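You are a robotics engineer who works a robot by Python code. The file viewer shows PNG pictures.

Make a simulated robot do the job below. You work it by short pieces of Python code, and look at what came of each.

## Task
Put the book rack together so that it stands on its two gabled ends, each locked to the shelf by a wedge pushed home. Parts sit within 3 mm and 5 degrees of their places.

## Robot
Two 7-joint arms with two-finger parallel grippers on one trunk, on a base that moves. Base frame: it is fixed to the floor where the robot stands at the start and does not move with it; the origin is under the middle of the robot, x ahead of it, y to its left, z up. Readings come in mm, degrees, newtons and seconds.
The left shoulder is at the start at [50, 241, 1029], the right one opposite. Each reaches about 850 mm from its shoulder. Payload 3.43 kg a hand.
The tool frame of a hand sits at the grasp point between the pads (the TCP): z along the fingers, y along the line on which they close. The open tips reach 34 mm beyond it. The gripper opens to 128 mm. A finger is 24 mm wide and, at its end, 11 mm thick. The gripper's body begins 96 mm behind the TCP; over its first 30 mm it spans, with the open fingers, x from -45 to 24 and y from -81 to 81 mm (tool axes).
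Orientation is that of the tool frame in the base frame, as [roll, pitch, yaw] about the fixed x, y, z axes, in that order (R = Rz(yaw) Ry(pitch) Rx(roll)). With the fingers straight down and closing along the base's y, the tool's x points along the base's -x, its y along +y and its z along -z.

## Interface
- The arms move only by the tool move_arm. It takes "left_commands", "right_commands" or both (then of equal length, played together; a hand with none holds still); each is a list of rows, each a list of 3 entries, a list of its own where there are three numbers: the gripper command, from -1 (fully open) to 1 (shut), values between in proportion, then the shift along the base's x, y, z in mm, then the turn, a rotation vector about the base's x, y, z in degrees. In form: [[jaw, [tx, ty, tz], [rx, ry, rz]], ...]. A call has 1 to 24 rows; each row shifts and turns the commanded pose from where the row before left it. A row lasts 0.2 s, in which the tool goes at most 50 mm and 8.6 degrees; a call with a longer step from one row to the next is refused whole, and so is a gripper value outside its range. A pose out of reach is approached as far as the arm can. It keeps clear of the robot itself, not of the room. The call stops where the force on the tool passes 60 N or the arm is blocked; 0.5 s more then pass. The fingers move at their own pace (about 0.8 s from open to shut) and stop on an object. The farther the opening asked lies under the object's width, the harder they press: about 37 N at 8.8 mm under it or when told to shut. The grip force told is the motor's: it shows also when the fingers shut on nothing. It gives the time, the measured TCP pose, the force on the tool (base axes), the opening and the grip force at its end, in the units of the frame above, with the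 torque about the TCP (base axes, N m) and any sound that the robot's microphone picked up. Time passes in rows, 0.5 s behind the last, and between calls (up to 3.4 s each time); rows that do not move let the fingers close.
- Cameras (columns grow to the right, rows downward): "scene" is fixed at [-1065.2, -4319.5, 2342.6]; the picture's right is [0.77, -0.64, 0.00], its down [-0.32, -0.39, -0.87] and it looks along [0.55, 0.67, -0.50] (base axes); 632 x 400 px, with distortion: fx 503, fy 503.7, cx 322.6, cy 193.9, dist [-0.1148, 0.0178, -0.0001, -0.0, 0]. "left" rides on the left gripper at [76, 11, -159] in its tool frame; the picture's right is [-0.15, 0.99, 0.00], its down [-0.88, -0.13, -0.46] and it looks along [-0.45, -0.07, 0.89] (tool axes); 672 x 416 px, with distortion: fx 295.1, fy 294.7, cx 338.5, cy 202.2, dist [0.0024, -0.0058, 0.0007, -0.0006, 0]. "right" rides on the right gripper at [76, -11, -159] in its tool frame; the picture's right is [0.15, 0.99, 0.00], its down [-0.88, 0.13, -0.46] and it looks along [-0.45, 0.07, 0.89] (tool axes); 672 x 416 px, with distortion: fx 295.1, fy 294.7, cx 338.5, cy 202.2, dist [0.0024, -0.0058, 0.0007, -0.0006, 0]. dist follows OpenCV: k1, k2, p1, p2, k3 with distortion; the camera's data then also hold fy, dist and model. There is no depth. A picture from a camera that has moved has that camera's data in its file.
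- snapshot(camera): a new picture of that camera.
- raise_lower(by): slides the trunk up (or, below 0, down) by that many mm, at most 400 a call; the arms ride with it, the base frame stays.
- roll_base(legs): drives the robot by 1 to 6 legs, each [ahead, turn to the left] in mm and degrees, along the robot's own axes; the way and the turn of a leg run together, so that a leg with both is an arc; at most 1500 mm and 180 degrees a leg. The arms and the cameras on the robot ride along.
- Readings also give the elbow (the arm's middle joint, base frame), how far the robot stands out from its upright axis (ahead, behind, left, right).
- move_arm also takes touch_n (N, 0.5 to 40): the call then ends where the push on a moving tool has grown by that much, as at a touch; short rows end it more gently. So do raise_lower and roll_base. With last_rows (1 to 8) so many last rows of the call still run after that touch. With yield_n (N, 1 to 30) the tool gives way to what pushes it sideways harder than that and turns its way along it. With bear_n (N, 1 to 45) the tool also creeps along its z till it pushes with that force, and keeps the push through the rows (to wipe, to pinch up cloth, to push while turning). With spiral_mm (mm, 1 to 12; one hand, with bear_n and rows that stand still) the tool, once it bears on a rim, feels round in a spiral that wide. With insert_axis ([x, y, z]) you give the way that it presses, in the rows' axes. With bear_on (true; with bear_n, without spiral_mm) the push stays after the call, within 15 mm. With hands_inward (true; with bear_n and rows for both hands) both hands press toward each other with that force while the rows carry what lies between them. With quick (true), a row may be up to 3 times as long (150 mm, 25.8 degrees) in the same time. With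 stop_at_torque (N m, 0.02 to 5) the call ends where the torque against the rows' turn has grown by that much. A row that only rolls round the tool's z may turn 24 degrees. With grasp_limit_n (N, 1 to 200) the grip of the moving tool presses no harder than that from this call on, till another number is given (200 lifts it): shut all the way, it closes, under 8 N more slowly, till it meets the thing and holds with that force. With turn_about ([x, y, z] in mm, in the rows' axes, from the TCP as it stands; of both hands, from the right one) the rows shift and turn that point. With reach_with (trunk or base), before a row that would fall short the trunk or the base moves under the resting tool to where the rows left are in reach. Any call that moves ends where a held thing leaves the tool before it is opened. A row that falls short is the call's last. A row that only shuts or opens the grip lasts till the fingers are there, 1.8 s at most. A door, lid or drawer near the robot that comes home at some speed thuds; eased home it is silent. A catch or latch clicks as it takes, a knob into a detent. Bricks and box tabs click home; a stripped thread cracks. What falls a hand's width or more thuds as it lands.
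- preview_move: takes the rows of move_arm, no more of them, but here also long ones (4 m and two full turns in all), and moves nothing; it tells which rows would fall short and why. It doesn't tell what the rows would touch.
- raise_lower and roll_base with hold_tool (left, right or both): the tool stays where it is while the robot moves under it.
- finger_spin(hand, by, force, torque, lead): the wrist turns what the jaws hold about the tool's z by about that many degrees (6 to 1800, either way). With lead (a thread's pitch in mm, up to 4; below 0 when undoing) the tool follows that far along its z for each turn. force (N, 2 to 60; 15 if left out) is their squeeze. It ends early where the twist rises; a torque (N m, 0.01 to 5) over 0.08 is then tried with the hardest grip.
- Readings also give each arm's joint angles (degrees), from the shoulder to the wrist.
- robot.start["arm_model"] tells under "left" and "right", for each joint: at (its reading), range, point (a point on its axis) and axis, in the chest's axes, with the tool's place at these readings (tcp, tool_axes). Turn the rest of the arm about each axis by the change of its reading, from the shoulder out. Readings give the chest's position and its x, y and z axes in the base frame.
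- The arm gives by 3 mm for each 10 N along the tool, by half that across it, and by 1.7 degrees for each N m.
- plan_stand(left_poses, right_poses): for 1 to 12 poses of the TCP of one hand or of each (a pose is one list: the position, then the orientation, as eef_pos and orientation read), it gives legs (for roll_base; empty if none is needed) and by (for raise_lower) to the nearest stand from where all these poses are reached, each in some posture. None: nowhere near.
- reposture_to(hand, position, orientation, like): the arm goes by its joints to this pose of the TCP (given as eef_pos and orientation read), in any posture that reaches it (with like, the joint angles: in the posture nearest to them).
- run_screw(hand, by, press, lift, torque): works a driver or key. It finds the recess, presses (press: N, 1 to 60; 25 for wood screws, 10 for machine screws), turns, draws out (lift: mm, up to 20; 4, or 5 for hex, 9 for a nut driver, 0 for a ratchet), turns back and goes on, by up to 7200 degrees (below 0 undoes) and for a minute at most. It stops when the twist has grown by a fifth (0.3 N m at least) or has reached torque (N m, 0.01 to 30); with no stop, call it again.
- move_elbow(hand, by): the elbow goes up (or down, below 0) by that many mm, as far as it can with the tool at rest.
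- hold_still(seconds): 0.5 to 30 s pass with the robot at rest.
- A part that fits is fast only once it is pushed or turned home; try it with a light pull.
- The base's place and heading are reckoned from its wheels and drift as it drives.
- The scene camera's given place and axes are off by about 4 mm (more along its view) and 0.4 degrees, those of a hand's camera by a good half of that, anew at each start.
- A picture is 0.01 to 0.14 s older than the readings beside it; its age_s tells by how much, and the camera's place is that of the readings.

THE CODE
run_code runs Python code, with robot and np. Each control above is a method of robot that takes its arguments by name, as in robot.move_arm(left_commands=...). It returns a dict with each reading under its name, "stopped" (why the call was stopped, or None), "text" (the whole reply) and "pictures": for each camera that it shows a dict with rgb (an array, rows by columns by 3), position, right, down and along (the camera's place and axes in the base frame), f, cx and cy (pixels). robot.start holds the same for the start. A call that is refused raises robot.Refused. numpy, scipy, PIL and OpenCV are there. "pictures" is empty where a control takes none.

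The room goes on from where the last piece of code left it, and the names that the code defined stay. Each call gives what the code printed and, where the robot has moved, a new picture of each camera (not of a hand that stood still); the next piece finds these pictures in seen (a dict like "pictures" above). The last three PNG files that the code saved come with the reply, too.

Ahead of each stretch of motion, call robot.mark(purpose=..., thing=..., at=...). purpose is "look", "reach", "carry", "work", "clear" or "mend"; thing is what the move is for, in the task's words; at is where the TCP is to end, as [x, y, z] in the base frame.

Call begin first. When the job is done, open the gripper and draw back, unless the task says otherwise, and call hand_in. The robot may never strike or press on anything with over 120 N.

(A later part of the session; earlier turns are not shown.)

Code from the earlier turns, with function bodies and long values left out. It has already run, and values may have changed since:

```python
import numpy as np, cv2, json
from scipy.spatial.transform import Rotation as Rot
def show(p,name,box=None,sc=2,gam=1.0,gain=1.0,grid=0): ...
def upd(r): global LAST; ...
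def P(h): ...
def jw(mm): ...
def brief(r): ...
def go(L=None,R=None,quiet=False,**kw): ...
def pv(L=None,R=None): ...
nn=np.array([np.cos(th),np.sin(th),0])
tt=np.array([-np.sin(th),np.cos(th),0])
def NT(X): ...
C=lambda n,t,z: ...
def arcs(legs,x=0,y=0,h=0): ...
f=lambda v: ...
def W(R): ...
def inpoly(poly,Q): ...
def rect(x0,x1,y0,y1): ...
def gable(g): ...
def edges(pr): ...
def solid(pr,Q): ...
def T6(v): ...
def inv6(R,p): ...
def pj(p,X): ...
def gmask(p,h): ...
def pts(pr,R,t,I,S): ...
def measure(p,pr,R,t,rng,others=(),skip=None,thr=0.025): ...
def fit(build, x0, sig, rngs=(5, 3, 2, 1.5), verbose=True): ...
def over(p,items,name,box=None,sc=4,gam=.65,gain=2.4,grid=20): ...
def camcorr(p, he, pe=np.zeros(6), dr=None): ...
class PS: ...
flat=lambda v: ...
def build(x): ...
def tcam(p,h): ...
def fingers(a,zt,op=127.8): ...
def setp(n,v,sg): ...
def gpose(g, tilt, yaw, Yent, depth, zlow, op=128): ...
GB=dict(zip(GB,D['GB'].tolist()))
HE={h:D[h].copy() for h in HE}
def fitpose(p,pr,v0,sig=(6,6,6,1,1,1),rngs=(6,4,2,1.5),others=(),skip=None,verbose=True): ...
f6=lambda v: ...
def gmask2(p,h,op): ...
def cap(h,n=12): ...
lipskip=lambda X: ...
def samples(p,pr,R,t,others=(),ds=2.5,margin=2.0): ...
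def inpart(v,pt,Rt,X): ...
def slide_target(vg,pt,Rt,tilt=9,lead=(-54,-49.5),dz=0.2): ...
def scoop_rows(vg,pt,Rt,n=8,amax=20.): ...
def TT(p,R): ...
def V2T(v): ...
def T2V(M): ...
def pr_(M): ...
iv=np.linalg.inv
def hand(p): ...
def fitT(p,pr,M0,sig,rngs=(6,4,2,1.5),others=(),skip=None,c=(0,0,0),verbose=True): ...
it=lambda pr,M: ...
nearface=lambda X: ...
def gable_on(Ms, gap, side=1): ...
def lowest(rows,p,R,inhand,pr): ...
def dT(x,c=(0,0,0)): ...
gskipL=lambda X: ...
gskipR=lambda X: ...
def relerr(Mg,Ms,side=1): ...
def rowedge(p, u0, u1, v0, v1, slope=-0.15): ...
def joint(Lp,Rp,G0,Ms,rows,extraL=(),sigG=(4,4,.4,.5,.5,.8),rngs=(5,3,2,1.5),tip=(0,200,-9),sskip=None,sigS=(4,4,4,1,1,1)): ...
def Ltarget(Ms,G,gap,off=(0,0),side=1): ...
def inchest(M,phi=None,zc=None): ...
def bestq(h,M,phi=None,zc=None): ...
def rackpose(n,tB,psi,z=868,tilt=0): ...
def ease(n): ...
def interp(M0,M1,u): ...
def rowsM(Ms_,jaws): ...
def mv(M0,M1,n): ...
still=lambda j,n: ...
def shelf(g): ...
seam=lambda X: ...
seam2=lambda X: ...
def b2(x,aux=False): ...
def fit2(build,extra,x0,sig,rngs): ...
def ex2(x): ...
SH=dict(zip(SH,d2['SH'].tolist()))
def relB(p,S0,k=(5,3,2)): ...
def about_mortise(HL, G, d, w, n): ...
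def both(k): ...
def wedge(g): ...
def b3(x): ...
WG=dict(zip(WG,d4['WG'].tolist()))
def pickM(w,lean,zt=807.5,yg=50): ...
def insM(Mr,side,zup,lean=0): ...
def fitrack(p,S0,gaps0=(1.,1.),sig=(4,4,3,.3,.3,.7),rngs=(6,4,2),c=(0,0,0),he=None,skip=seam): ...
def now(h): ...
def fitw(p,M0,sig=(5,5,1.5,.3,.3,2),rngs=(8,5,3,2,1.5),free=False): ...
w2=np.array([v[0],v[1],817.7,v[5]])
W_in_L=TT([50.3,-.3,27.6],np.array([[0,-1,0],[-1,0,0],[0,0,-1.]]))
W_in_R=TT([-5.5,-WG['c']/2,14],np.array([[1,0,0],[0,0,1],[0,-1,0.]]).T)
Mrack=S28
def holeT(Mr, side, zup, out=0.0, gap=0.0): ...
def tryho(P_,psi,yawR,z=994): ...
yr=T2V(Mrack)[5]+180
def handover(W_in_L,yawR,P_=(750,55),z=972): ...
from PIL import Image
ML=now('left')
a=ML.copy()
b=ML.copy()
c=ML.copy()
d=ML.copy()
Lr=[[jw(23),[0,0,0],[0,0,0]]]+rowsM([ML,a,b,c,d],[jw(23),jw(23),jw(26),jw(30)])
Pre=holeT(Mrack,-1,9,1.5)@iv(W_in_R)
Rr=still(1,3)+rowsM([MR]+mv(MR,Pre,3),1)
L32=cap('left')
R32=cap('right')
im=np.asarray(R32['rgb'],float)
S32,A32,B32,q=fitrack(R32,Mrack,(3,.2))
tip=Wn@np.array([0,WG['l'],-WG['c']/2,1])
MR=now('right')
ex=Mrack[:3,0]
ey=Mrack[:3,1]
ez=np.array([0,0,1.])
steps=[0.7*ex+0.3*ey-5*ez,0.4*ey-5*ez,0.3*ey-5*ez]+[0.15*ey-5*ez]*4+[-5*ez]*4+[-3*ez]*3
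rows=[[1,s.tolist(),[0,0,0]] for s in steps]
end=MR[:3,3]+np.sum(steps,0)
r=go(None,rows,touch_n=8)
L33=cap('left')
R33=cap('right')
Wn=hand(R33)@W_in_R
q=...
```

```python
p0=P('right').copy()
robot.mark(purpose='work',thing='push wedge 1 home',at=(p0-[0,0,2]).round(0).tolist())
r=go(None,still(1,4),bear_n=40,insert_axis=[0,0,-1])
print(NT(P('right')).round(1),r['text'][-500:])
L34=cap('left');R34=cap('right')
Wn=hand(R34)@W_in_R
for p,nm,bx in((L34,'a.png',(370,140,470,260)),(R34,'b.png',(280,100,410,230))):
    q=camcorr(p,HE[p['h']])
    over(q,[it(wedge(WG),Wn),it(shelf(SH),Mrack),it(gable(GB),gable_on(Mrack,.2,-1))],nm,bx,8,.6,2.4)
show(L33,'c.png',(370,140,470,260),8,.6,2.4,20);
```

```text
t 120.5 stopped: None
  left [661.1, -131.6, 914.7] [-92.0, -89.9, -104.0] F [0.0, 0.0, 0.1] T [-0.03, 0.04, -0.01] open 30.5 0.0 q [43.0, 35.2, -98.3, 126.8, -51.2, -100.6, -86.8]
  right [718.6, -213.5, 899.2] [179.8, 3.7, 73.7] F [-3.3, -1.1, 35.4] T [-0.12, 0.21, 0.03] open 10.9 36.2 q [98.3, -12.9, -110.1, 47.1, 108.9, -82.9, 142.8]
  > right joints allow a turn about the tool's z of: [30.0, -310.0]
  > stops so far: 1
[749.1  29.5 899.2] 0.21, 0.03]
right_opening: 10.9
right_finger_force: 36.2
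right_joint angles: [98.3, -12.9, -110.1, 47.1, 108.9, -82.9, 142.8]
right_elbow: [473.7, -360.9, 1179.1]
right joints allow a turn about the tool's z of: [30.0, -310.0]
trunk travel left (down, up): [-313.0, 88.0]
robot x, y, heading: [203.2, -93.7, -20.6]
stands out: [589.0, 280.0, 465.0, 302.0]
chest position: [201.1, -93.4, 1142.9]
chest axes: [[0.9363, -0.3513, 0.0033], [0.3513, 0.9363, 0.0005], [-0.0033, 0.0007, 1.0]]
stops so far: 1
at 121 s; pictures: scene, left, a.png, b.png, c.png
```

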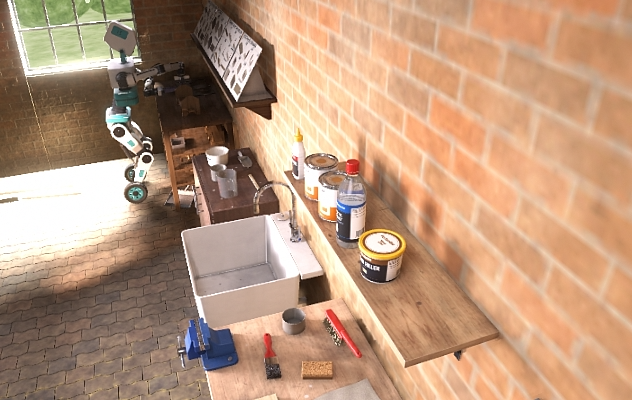

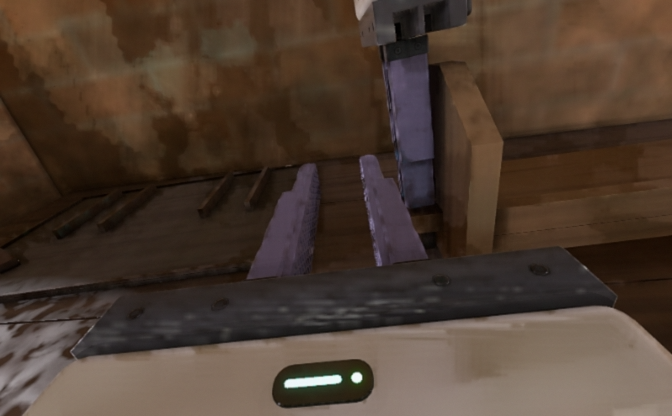

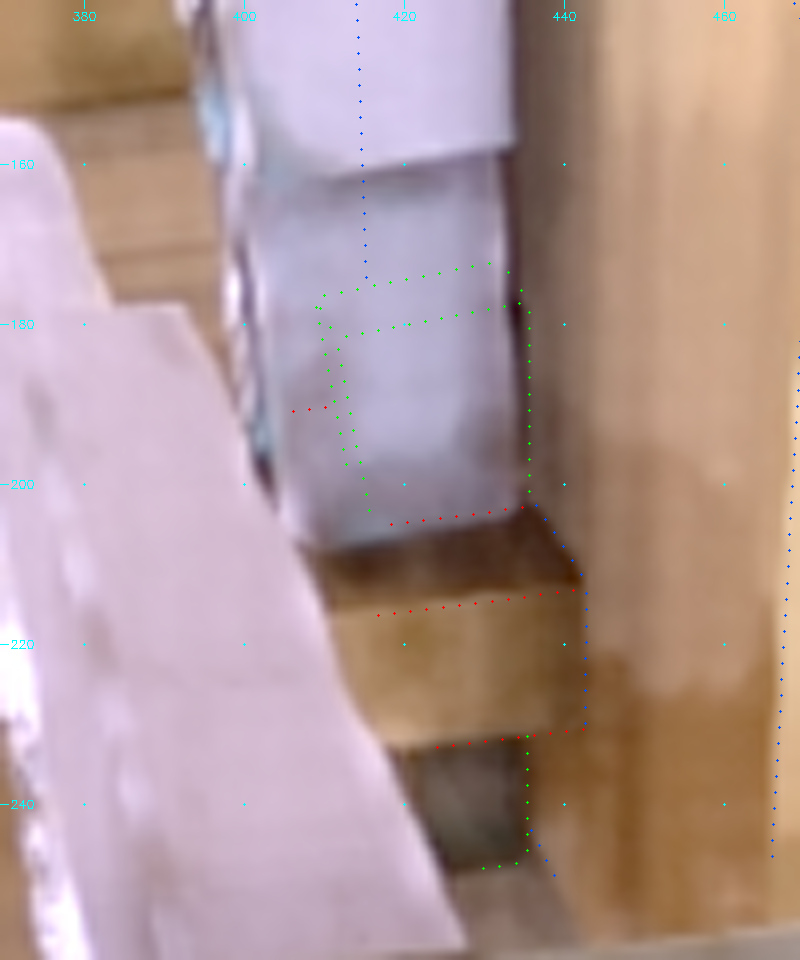

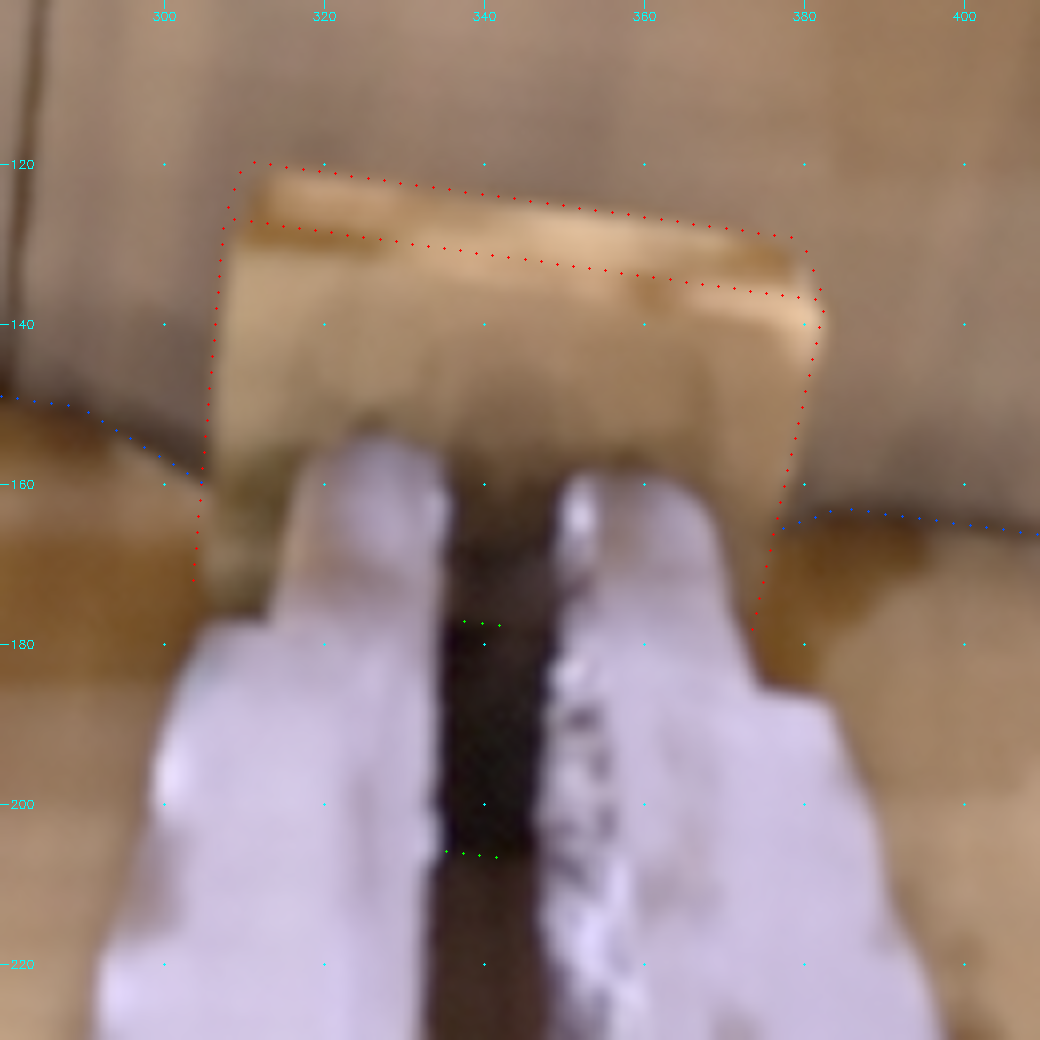

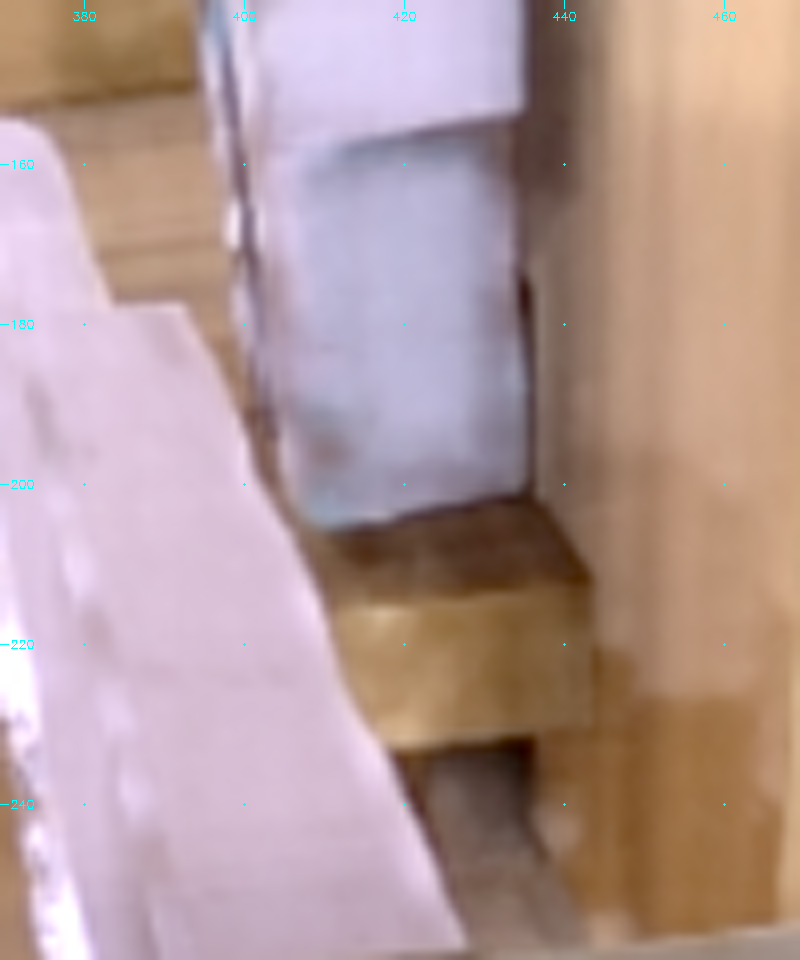

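```python
r=upd(robot.hold_still(seconds=0.5));brief(r);print(NT(P('right')).round(1))
S34,A34,B34,q=fitrack(L34,Mrack,(3,.2))
S33,A33,B33,q=fitrack(L33,Mrack,(3,.2))
```

```text
t 121.0 stopped: None
  left [661.2, -131.7, 914.9] [-100.4, -89.8, -95.7] F [-0.6, 0.5, 0.2] T [0.01, -0.03, -0.04] open 30.5 0.0 q [43.1, 35.2, -98.3, 126.9, -51.2, -100.6, -86.8]
  right [718.6, -213.5, 898.7] [179.8, 3.7, 73.7] F [-3.7, -0.3, 33.3] T [-0.16, 0.19, 0.02] open 10.8 36.8 q [98.3, -12.9, -110.2, 47.1, 108.9, -82.9, 142.8]
  > stops so far: 1
[749.1  29.5 898.7]
 rack [757.74, -153.64, 862.55, 0.08, -0.19, -177.39] gaps [ 3.   -0.02] [1.5  0.48] lean [0.   0.05]
 rack [758.24, -154.63, 862.62, 0.01, -0.19, -177.33] gaps [3.   0.02] [1.5  0.64] lean [0.   0.02]
at 121 s; pictures: scene, left
```

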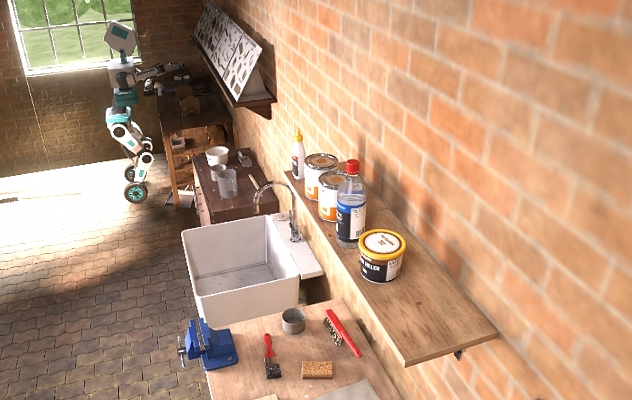

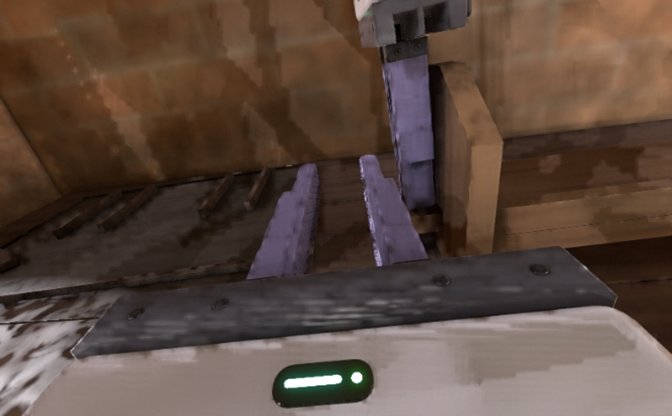

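```python
L35=cap('left',20);R35=cap('right',20)
for nm,p in (('33',R33),('34',R34),('35',R35),('32',R32)):
    im=np.asarray(p['rgb'],float).sum(2)
    print(nm,im[170:186,339:346].mean(1).round(0).astype(int),im[200:212,337:343].mean(1).round(0).astype(int))
for nm,p in (('33',L33),('34',L34),('35',L35)):
    im=np.asarray(p['rgb'],float).sum(2)
    print(nm,im[198:254,427:433].mean(1).round(0).astype(int))
show(L35,'a.png',(390,170,460,265),11,.6,2.6,10);
```

```text
33 [15 17 20 23 25 28 29 25 15 10 10 11 11 10  9  9] [ 5  4  5  4  5  7  9 10 12 14 15 15]
34 [13 15 16 17 17 17 17 15 11 10 12 12 12 11 10 10] [ 5  4  5  5  4  4  6  8 11 12 14 15]
35 [11 12 13 13 12 12 12 10  7  5  6  6  7  7  7  7] [3 3 2 2 1 2 3 4 5 5 6 6]
32 [60 52 49 48 48 49 50 41 22 12 12 12 12 11 10 10] [ 6  6  5  5  5  6  7  7  9 10 12 14]
33 [113 104  96  81  48  26  28  29  26  24  25  28  28  26  27  33  58  77  75  74  73  76  78  78  78  77  77  76  77  78  80  82  81  82  50  17  17  21  26  33  39  44  47  49  51  56  61  61  65  71  71  67  65  70
  77  82]
34 [94 97 93 91 88 85 78 45 26 24 22 22 23 25 27 34 67 87 85 87 89 89 88 89 89 90 89 90 91 89 86 86 83 78 50 33 33 37 44 49 50 49 48 47 42 37 33 30 28 26 35 59 71 69 69 72]
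35 [118 113 108 104  97  89  82  62  30  17  15  15  15  15  16  19  52  97  96  96  98  97  93  95  99 101  99 100 100  96  88  82  76  73  46  26  27  32  38  45  47  46  41  39  36  30  25  24  23  25  25  39  54  63
  70  75]
at 121 s; pictures: a.png
```

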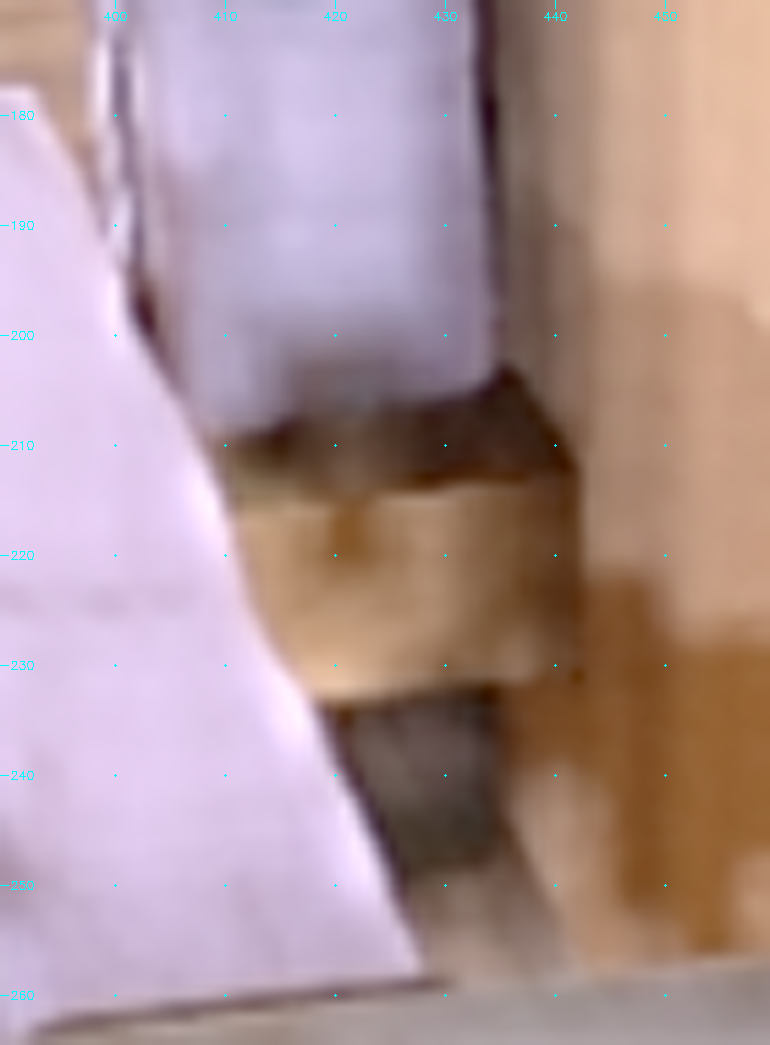

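```python
for k in range(2):
    r=upd(robot.hold_still(seconds=0.8));print(r['t'],NT(P('right')).round(1),r['right_force'])
L36=cap('left',20)
im=np.asarray(L36['rgb'],float).sum(2);print(im[198:254,427:433].mean(1).round(0).astype(int))
```

```text
121.8 [749.   28.8 897.9] [-2.7, -0.8, 32.5]
122.6 [749.   28.8 897.5] [-3.8, -0.6, 30.7]
[104 108 106 104 102  99  95  89  79  46  21  20  22  25  29  30  38  61  65  66  69  72  75  81  88  93  96  99  98  94  88  84  79  77  59  33  28  31  36  44  49  50  47  45  44  42  41  39  39  41  44  46  51  55
  60  61]
at 123 s; pictures: scene
```

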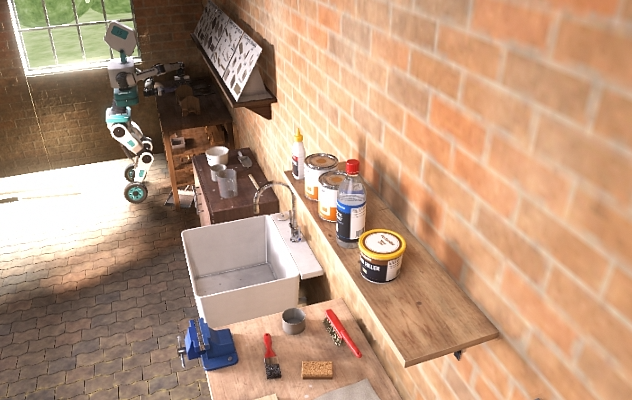

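```python
R36=cap('right',30);L36=cap('left',30)
for nm,p in (('32',R32),('33',R33),('34',R34),('35',R35),('36',R36)):
    im=np.asarray(p['rgb'],float).sum(2)
    print(nm,im[172:184,339:346].mean(1).round(1),im[202:214,337:343].mean(1).round(1))
def crop(p,box,sc,gain):
    a=np.asarray(p['rgb'],float)[box[1]:box[3],box[0]:box[2]];a=np.clip(255*(a/255*gain)**.6,0,255).astype(np.uint8)
    return cv2.resize(a,None,fx=sc,fy=sc,interpolation=cv2.INTER_CUBIC)
Image.fromarray(np.hstack([crop(p,(410,195,445,260),11,3.0) for p in (L33,L34,L35,L36)])).save('a.png')
Image.fromarray(np.hstack([crop(p,(325,150,360,215),11,4.0) for p in (R33,R34,R35,R36)])).save('b.png')
```

```text
32 [48.8 47.7 47.9 49.5 49.8 40.6 22.4 12.1 11.9 12.3 11.7 10.9] [ 5.3  5.1  4.8  5.7  6.9  7.4  8.6 10.  12.2 14.2 15.4 16.2]
33 [20.  23.  25.2 28.1 29.4 25.2 14.5  9.9 10.5 10.7 10.9  9.8] [ 4.8  4.5  5.2  6.7  8.7 10.  11.7 13.7 14.8 15.  15.1 15.1]
34 [16.  17.4 17.2 17.3 17.2 15.4 11.4 10.5 11.8 12.4 12.1 10.9] [ 4.9  4.6  4.   4.5  6.   8.3 10.7 12.3 14.2 14.7 14.4 15.2]
35 [12.8 13.  12.4 11.8 11.7  9.9  6.6  5.2  5.7  6.5  6.8  6.9] [2.  1.8 1.5 1.9 3.  3.9 5.  5.4 6.1 6.1 6.  6.7]
36 [13.6 13.9 13.  12.  11.3  9.8  8.   7.2  8.6  9.4  9.   8.3] [2.4 1.7 1.7 1.9 2.9 3.9 4.8 5.5 6.1 6.2 6.5 6.7]
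at 123 s; pictures: a.png, b.png
```

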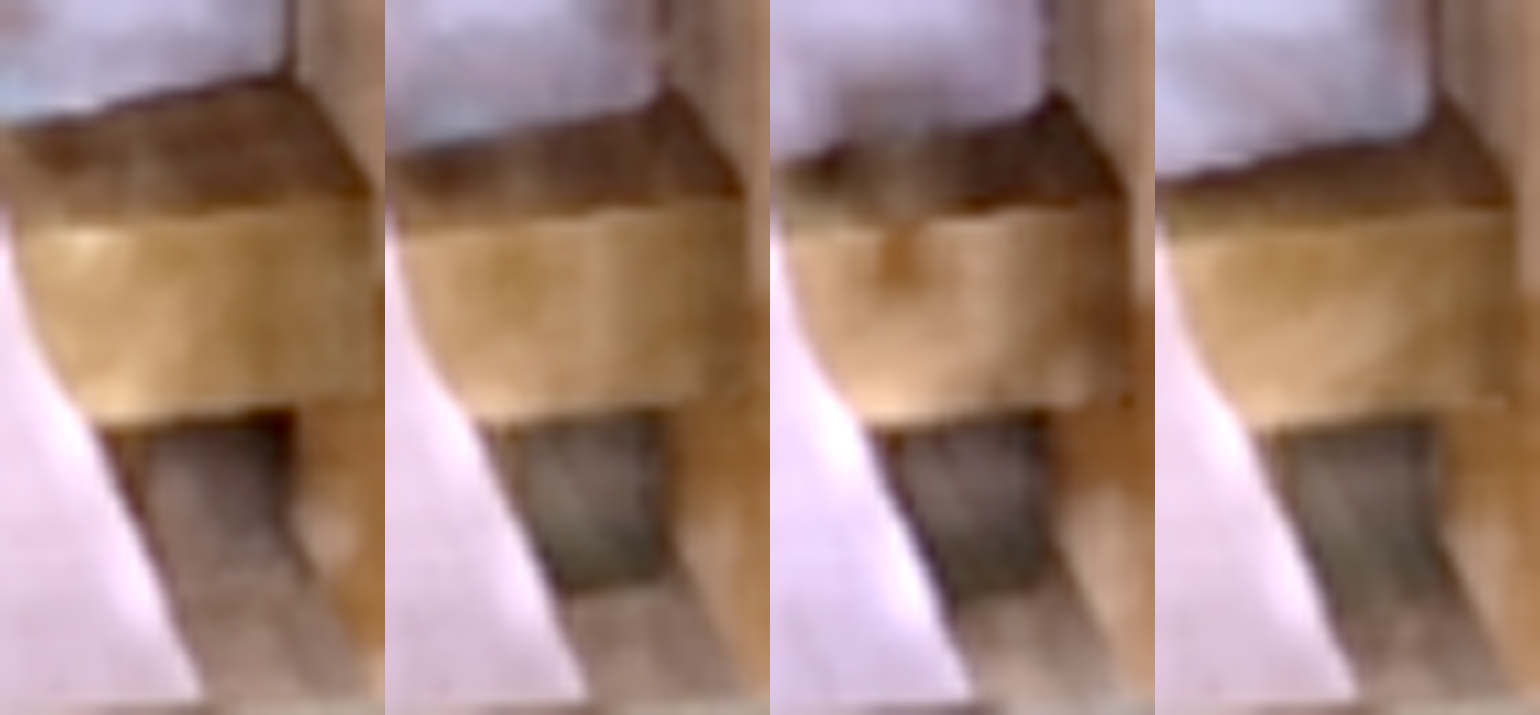

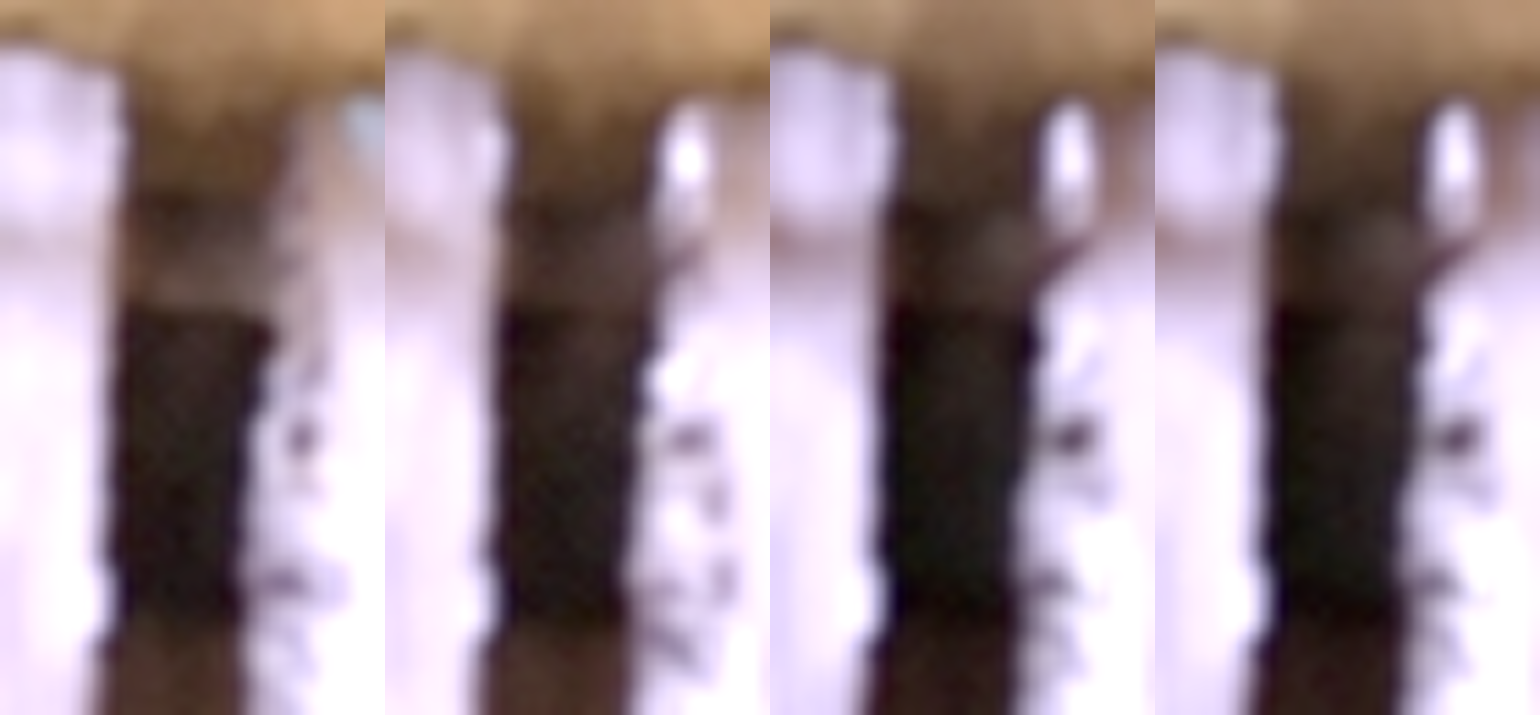

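```python
robot.mark(purpose='work',thing='try wedge 1 with a light pull',at=(P('right')+[0,0,1]).round(0).tolist())
rows=[[1,[0,0,dz],[0,0,0]] for dz in (3.5,3.5,2.5,1.5)]+still(1,2)
r=go(None,rows)
print(NT(P('right')).round(1))
L37=cap('left',20)
im=np.asarray(L37['rgb'],float).sum(2);print(im[198:254,427:433].mean(1).round(0).astype(int))
```

```text
t 123.9 stopped: None
  left [663.7, -133.5, 914.7] [-162.2, -89.9, -33.9] F [0.2, 1.2, -0.1] T [-0.01, -0.01, -0.01] open 30.5 0.1 q [43.1, 35.3, -98.3, 127.0, -51.1, -100.7, -87.0]
  right [719.2, -214.1, 898.3] [180.0, 3.8, 73.8] F [-0.3, -0.3, 8.1] T [-0.03, 0.0, 0.02] open 10.8 37.4 q [98.3, -12.5, -109.7, 47.9, 108.5, -82.9, 143.0]
  > right joints allow a turn about the tool's z of: [30.0, -310.0]
  > stops so far: 1
[749.8  29.1 898.3]
[113 103  97  95  94  94  95  89  85  59  24  19  21  24  27  29  36  66  79  78  78  78  81  87  92  97 100 102 102  98  94  92  89  90  74  35  19  21  24  30  34  40  44  47  50  55  60  64  68  73  74  74  77  75
  63  61]
at 124 s; pictures: scene, left
```

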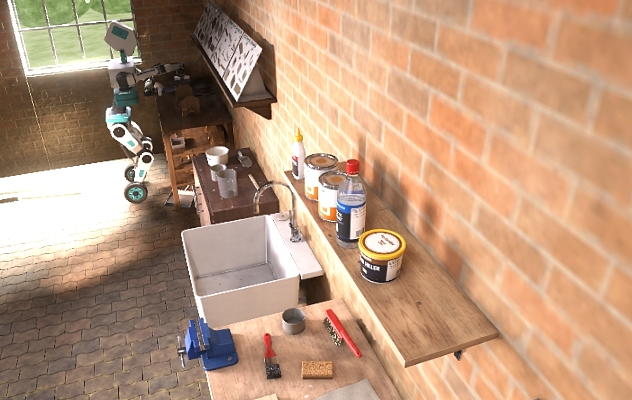

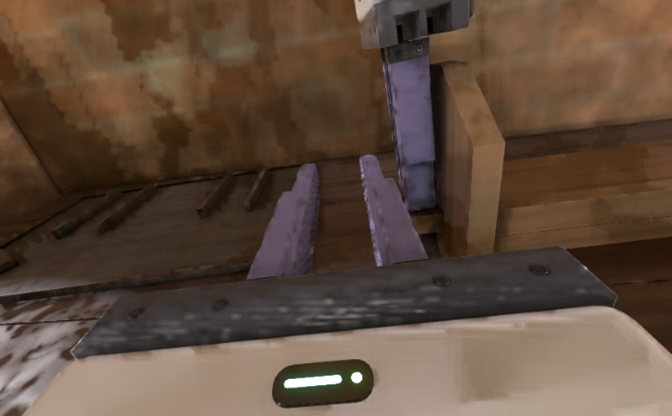

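```python
rows=[[1,[0,0,dz],[0,0,0]] for dz in (3,1.7,0.8)]+still(1,3)
r=go(None,rows)
print(NT(P('right')).round(1))
L38=cap('left',20)
im=np.asarray(L38['rgb'],float).sum(2);print(im[198:254,427:433].mean(1).round(0).astype(int))
Image.fromarray(np.hstack([crop(p,(410,195,445,260),11,3.0) for p in (L33,L36,L37,L38)])).save('a.png')
```

```text
t 125.2 stopped: None
  left [663.6, -134.6, 914.9] [-167.2, -89.7, -28.8] F [-0.2, 1.3, -0.3] T [0.0, -0.03, 0.01] open 30.5 0.1 q [43.1, 35.3, -98.3, 127.0, -51.2, -100.7, -86.9]
  right [719.2, -214.2, 898.5] [-179.9, 3.8, 73.8] F [-0.6, 0.1, 0.6] T [0.0, -0.04, -0.01] open 10.8 37.4 q [98.3, -12.4, -109.6, 48.0, 108.5, -83.0, 143.1]
  > right joints allow a turn about the tool's z of: [30.0, -310.0]
  > stops so far: 1
[749.9  29.  898.5]
[142 132 120 109 100  93  89  80  68  39  21  21  23  26  30  33  47  70  73  72  72  76  79  80  78  78  77  76  77  79  81  87  91  94  69  22  10  12  15  20  29  37  42  48  52  58  65  70  74  80  81  81  83  67
  61  62]
at 125 s; pictures: scene, left, a.png
```

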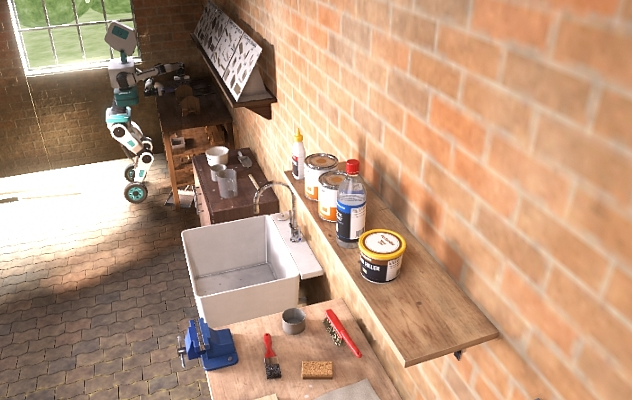

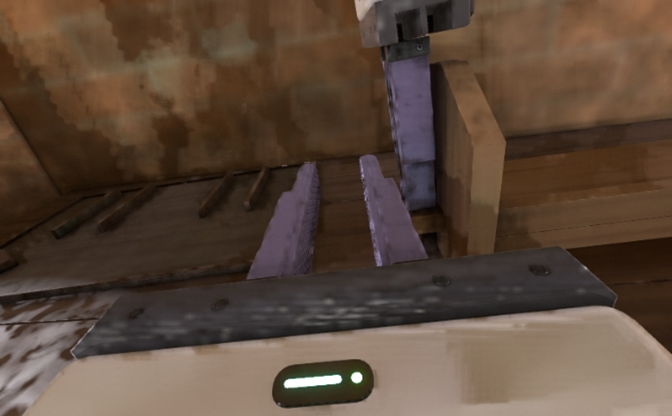

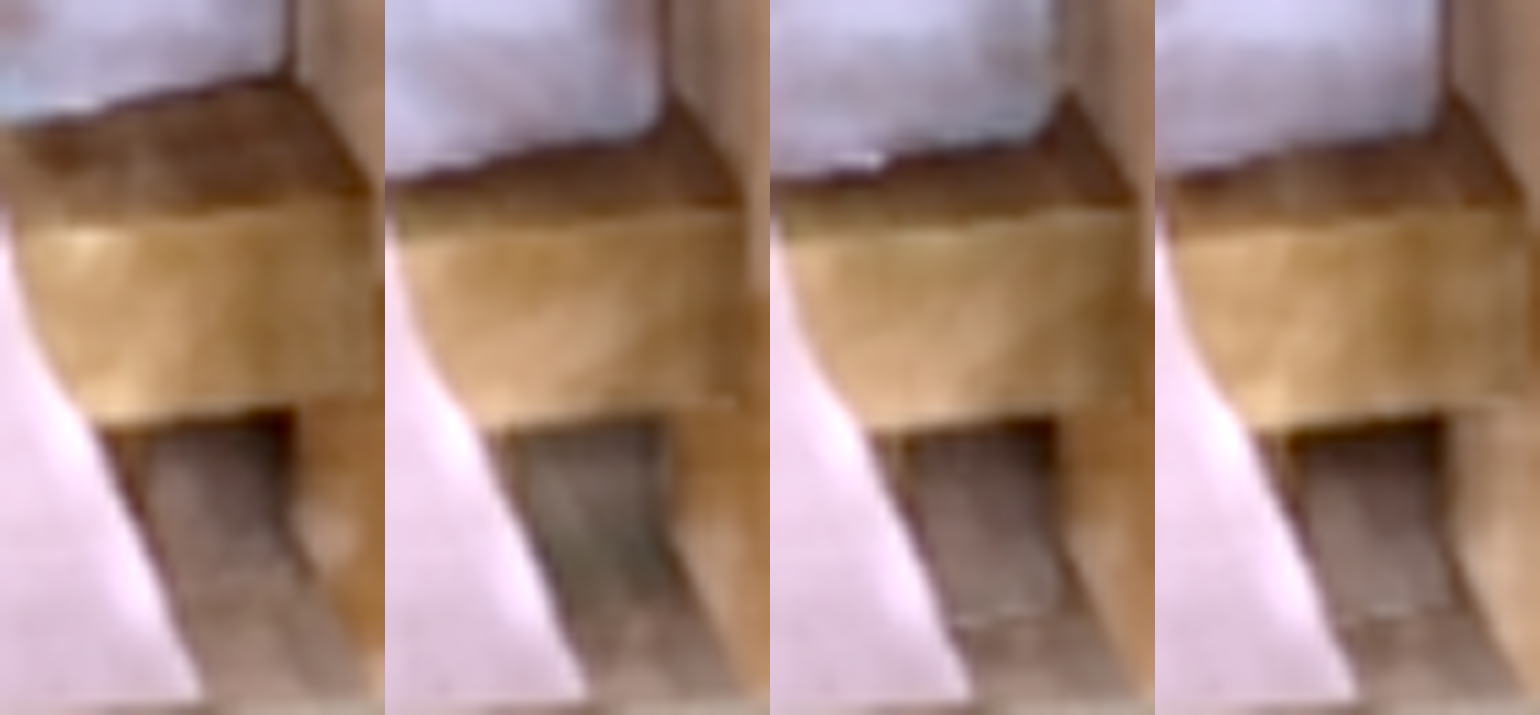

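```python
rows=[[1,[0,0,dz],[0,0,0]] for dz in (1.8,1.2)]+still(1,3)
r=go(None,rows)
print(NT(P('right')).round(1))
L39=cap('left',20)
im=np.asarray(L39['rgb'],float).sum(2);print(im[198:254,427:433].mean(1).round(0).astype(int))
Image.fromarray(np.hstack([crop(p,(410,195,445,260),11,3.0) for p in (L33,L37,L38,L39)])).save('a.png')
```

```text
t 127.1 stopped: None
  left [663.8, -134.7, 914.4] [-167.5, -89.8, -28.5] F [-0.6, 0.4, -0.7] T [0.0, -0.02, -0.01] open 30.5 0.0 q [43.1, 35.2, -98.3, 127.0, -51.2, -100.7, -86.9]
  right [719.1, -212.8, 900.0] [-179.8, 3.5, 73.9] F [0.5, -1.1, -1.2] T [0.14, -0.05, -0.02] open 10.8 37.7 q [98.5, -12.1, -109.2, 48.3, 108.6, -83.1, 143.1]
  > right joints allow a turn about the tool's z of: [30.0, -310.0]
  > stops so far: 1
[749.3  30.3 900. ]
[116 112 109 107  98  78  37  20  19  21  22  24  25  32  53  64  67  73  74  76  78  82  83  83  80  78  79  81  82  84  86  85  35  14  16  18  22  27  32  37  42  46  48  52  54  58  61  61  64  65  70  71  67  68
  75  78]
at 127 s; pictures: scene, a.png
```

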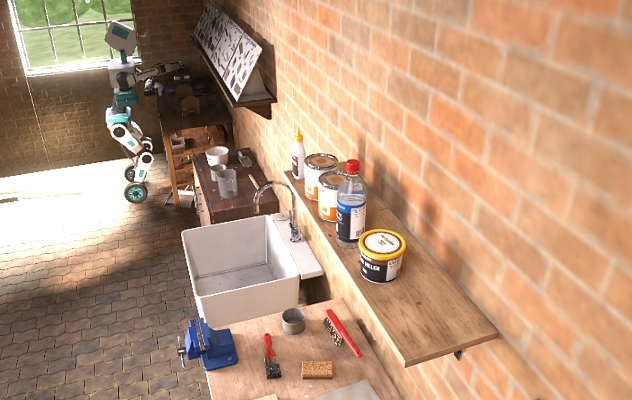

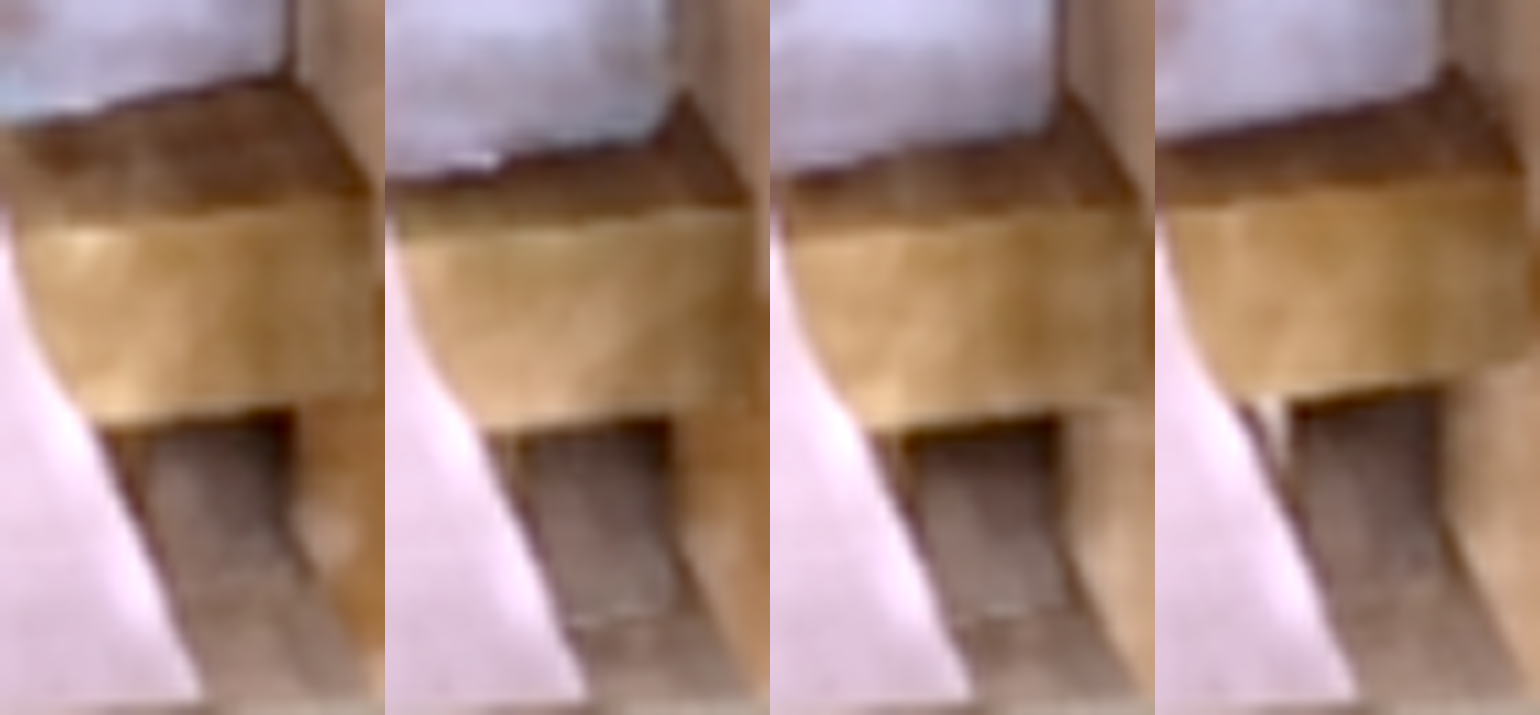

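```python
MR=now('right');ey=Mrack[:3,1]
up=[(-1*ey+np.array([0,0,12])),(-5*ey+np.array([0,0,28])),(-8*ey+np.array([0,0,36])),(-4*ey+np.array([0,0,20]))]
rows=[[1,[0,0,-2.0],[0,0,0]],[1,[0,0,-1.5],[0,0,0]],[1,[0,0,0],[0,0,0]],[jw(28),[0,0,0],[0,0,0]]]+[[jw(30),u.tolist(),[0,0,0]] for u in up]
robot.mark(purpose='clear',thing='wedge 1',at=(MR[:3,3]+np.sum(up,0)-[0,0,3.5]).round(0).tolist())
r=go(None,rows)
L40=cap('left',20);R40=cap('right',20)
S40,A40,B40,q=fitrack(L40,Mrack,(3,0))
def wedge_home(S,side,zup): 
    return holeT(S,side,zup,0,0)
W1,q=fitw(L40,wedge_home(S40,-1,-50),sig=(1,1,1,.5,.5,.5),rngs=(4,3,2,1.5))
print('head',(iv(S40)@W1@[0,0,-WG['c']/2,1]).round(2),'tip',(iv(S40)@W1@[0,WG['l'],-WG['c']/2,1]).round(2))
over(q,[it(wedge(WG),W1),it(shelf(SH),S40),it(gable(GB),B40)],'a.png',(380,150,470,265),9,.6,2.4)
show(R40,'b.png',(260,70,420,220),7,.6,2.0,20);
```

```text
t 130.3 stopped: None
  left [663.6, -134.6, 914.6] [-167.6, -89.8, -28.4] F [-0.6, 1.5, 0.2] T [0.0, 0.0, 0.0] open 30.5 0.1 q [43.1, 35.3, -98.2, 127.0, -51.2, -100.6, -87.0]
  right [724.3, -196.0, 993.3] [-179.6, 3.6, 74.0] F [0.0, 0.2, 0.7] T [-0.03, -0.02, 0.04] open 29.8 0.1 q [103.4, -16.8, -97.5, 38.4, 104.6, -96.0, 140.0]
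  > right joints allow a turn about the tool's z of: [30.0, -310.0]
  > stops so far: 1
 rack [758.32, -154.95, 863.48, 0.08, -0.21, -177.28] gaps [3.   0.88] [1.5  0.69] lean [-0.    0.02]
n [63] rms 0.28
 wedge [743.43, 23.29, 885.53, -89.7, 4.39, 92.82] change [ 1.28  0.97  0.73  0.08 -0.08  0.42 -0.  ] [0.22 0.42 0.82 0.45 0.46 0.27 0.01]
head [   0.67 -178.72   22.26    1.  ] tip [   0.78 -173.2   -51.04    1.  ]
at 130 s; pictures: scene, right, a.png, b.png
```

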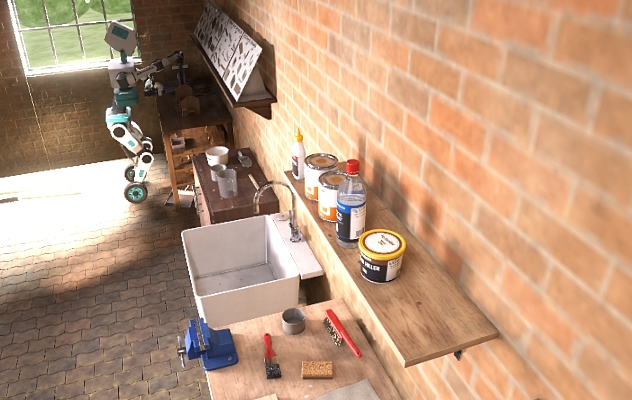

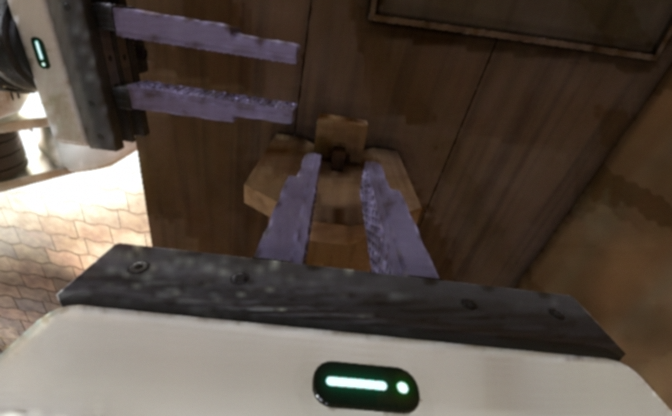

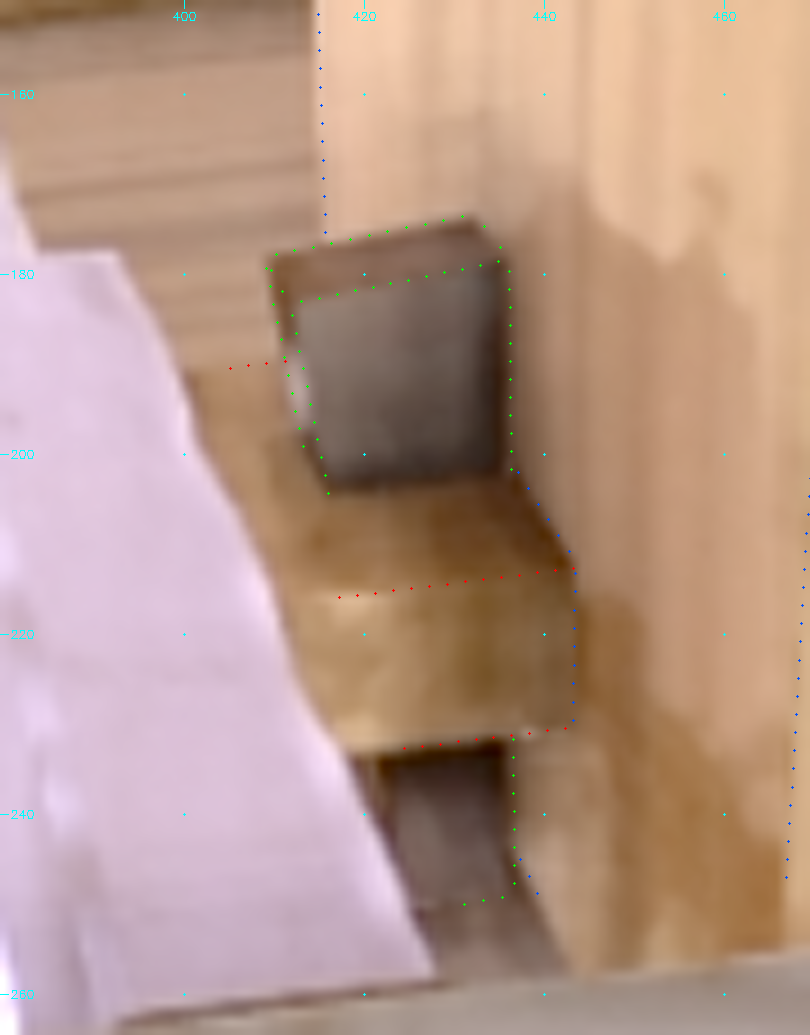

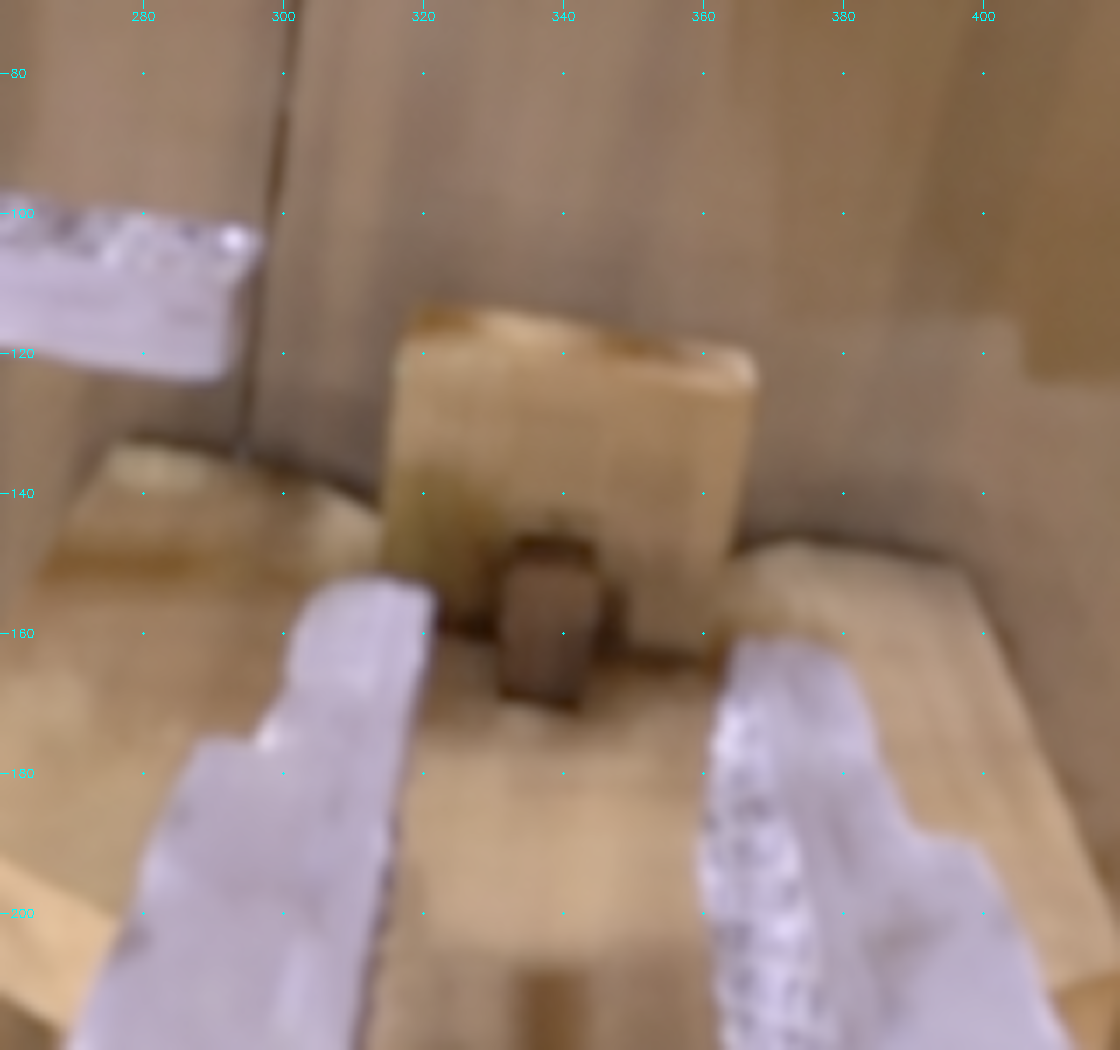

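```python
print('w2',np.round(w2,1),'yr',yr)
Pk=pickM(w2,15,808,50);print('pick',NT(Pk[:3,3]).round(1),T2V(Pk).round(1))
ML=now('left');MR=now('right')
print('turn',np.degrees(Rot.from_matrix(Pk[:3,:3]@ML[:3,:3].T).as_rotvec()).round(1))
for P_,z in (((750,55),1000),((750,-40),1075),((740,-100),1075),((720,-150),1075),((700,-60),1075),((760,-200),1075)):
    HL,HR,Wk2=handover(W_in_L,90+yr,P_,z)
    print(P_,z,NT(HL[:3,3]).round(0),'L',bestq('left',HL,-2),'R',bestq('right',HR,-2))
```

```text
w2 [785.3 543.7 817.7 -30. ] yr 2.8023184640092893
pick [806.5 580.5 843.9] [ 806.5  580.5  843.9 -180.    15.  -120. ]
turn [118.   26.4 -81.8]
(750, 55) 1000 [716.  59. 936.] L (333, 22, 0, [-6, 5, -38, 122, -66, -48, -123], 'W', [256, 79, -206]) R (590, 6, 90, [99, -16, -84, 38, 93, -99, -40], 'W', [524, 97, 94])
(750, -40) 1075 [ 716.  -36. 1011.] L (356, 27, 30, [29, 4, -66, 116, -55, -86, -121], 'W', [259, -16, -131]) R (562, 22, 120, [119, -1, -109, 54, 124, -93, -44], 'W', [528, 2, 169])
(740, -100) 1075 [ 706.  -96. 1011.] L (398, 17, 30, [32, -5, -71, 106, -58, -90, -118], 'W', [251, -76, -131]) R (532, 24, 120, [122, 10, -112, 67, 125, -90, -45], 'W', [520, -59, 169])
(720, -150) 1075 [ 686. -146. 1011.] L (431, 11, 45, [44, -11, -83, 98, -49, -103, -109], 'W', [233, -127, -131]) R (500, 27, 120, [126, 20, -115, 78, 125, -88, -45], 'W', [502, -109, 169])
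(700, -60) 1075 [ 666.  -56. 1011.] L (347, 20, 30, [28, 1, -75, 118, -60, -95, -121], 'W', [210, -37, -131]) R (511, 26, 120, [124, 9, -108, 74, 125, -89, -36], 'W', [478, -20, 169])
(760, -200) 1075 [ 726. -196. 1011.] L (491, 4, 60, [57, -18, -88, 81, -34, -101, -97], 'W', [274, -175, -131]) R (528, 25, 120, [124, 21, -119, 68, 125, -90, -56], 'W', [543, -158, 169])
at 130 s; pictures: none, as the robot has not moved
```

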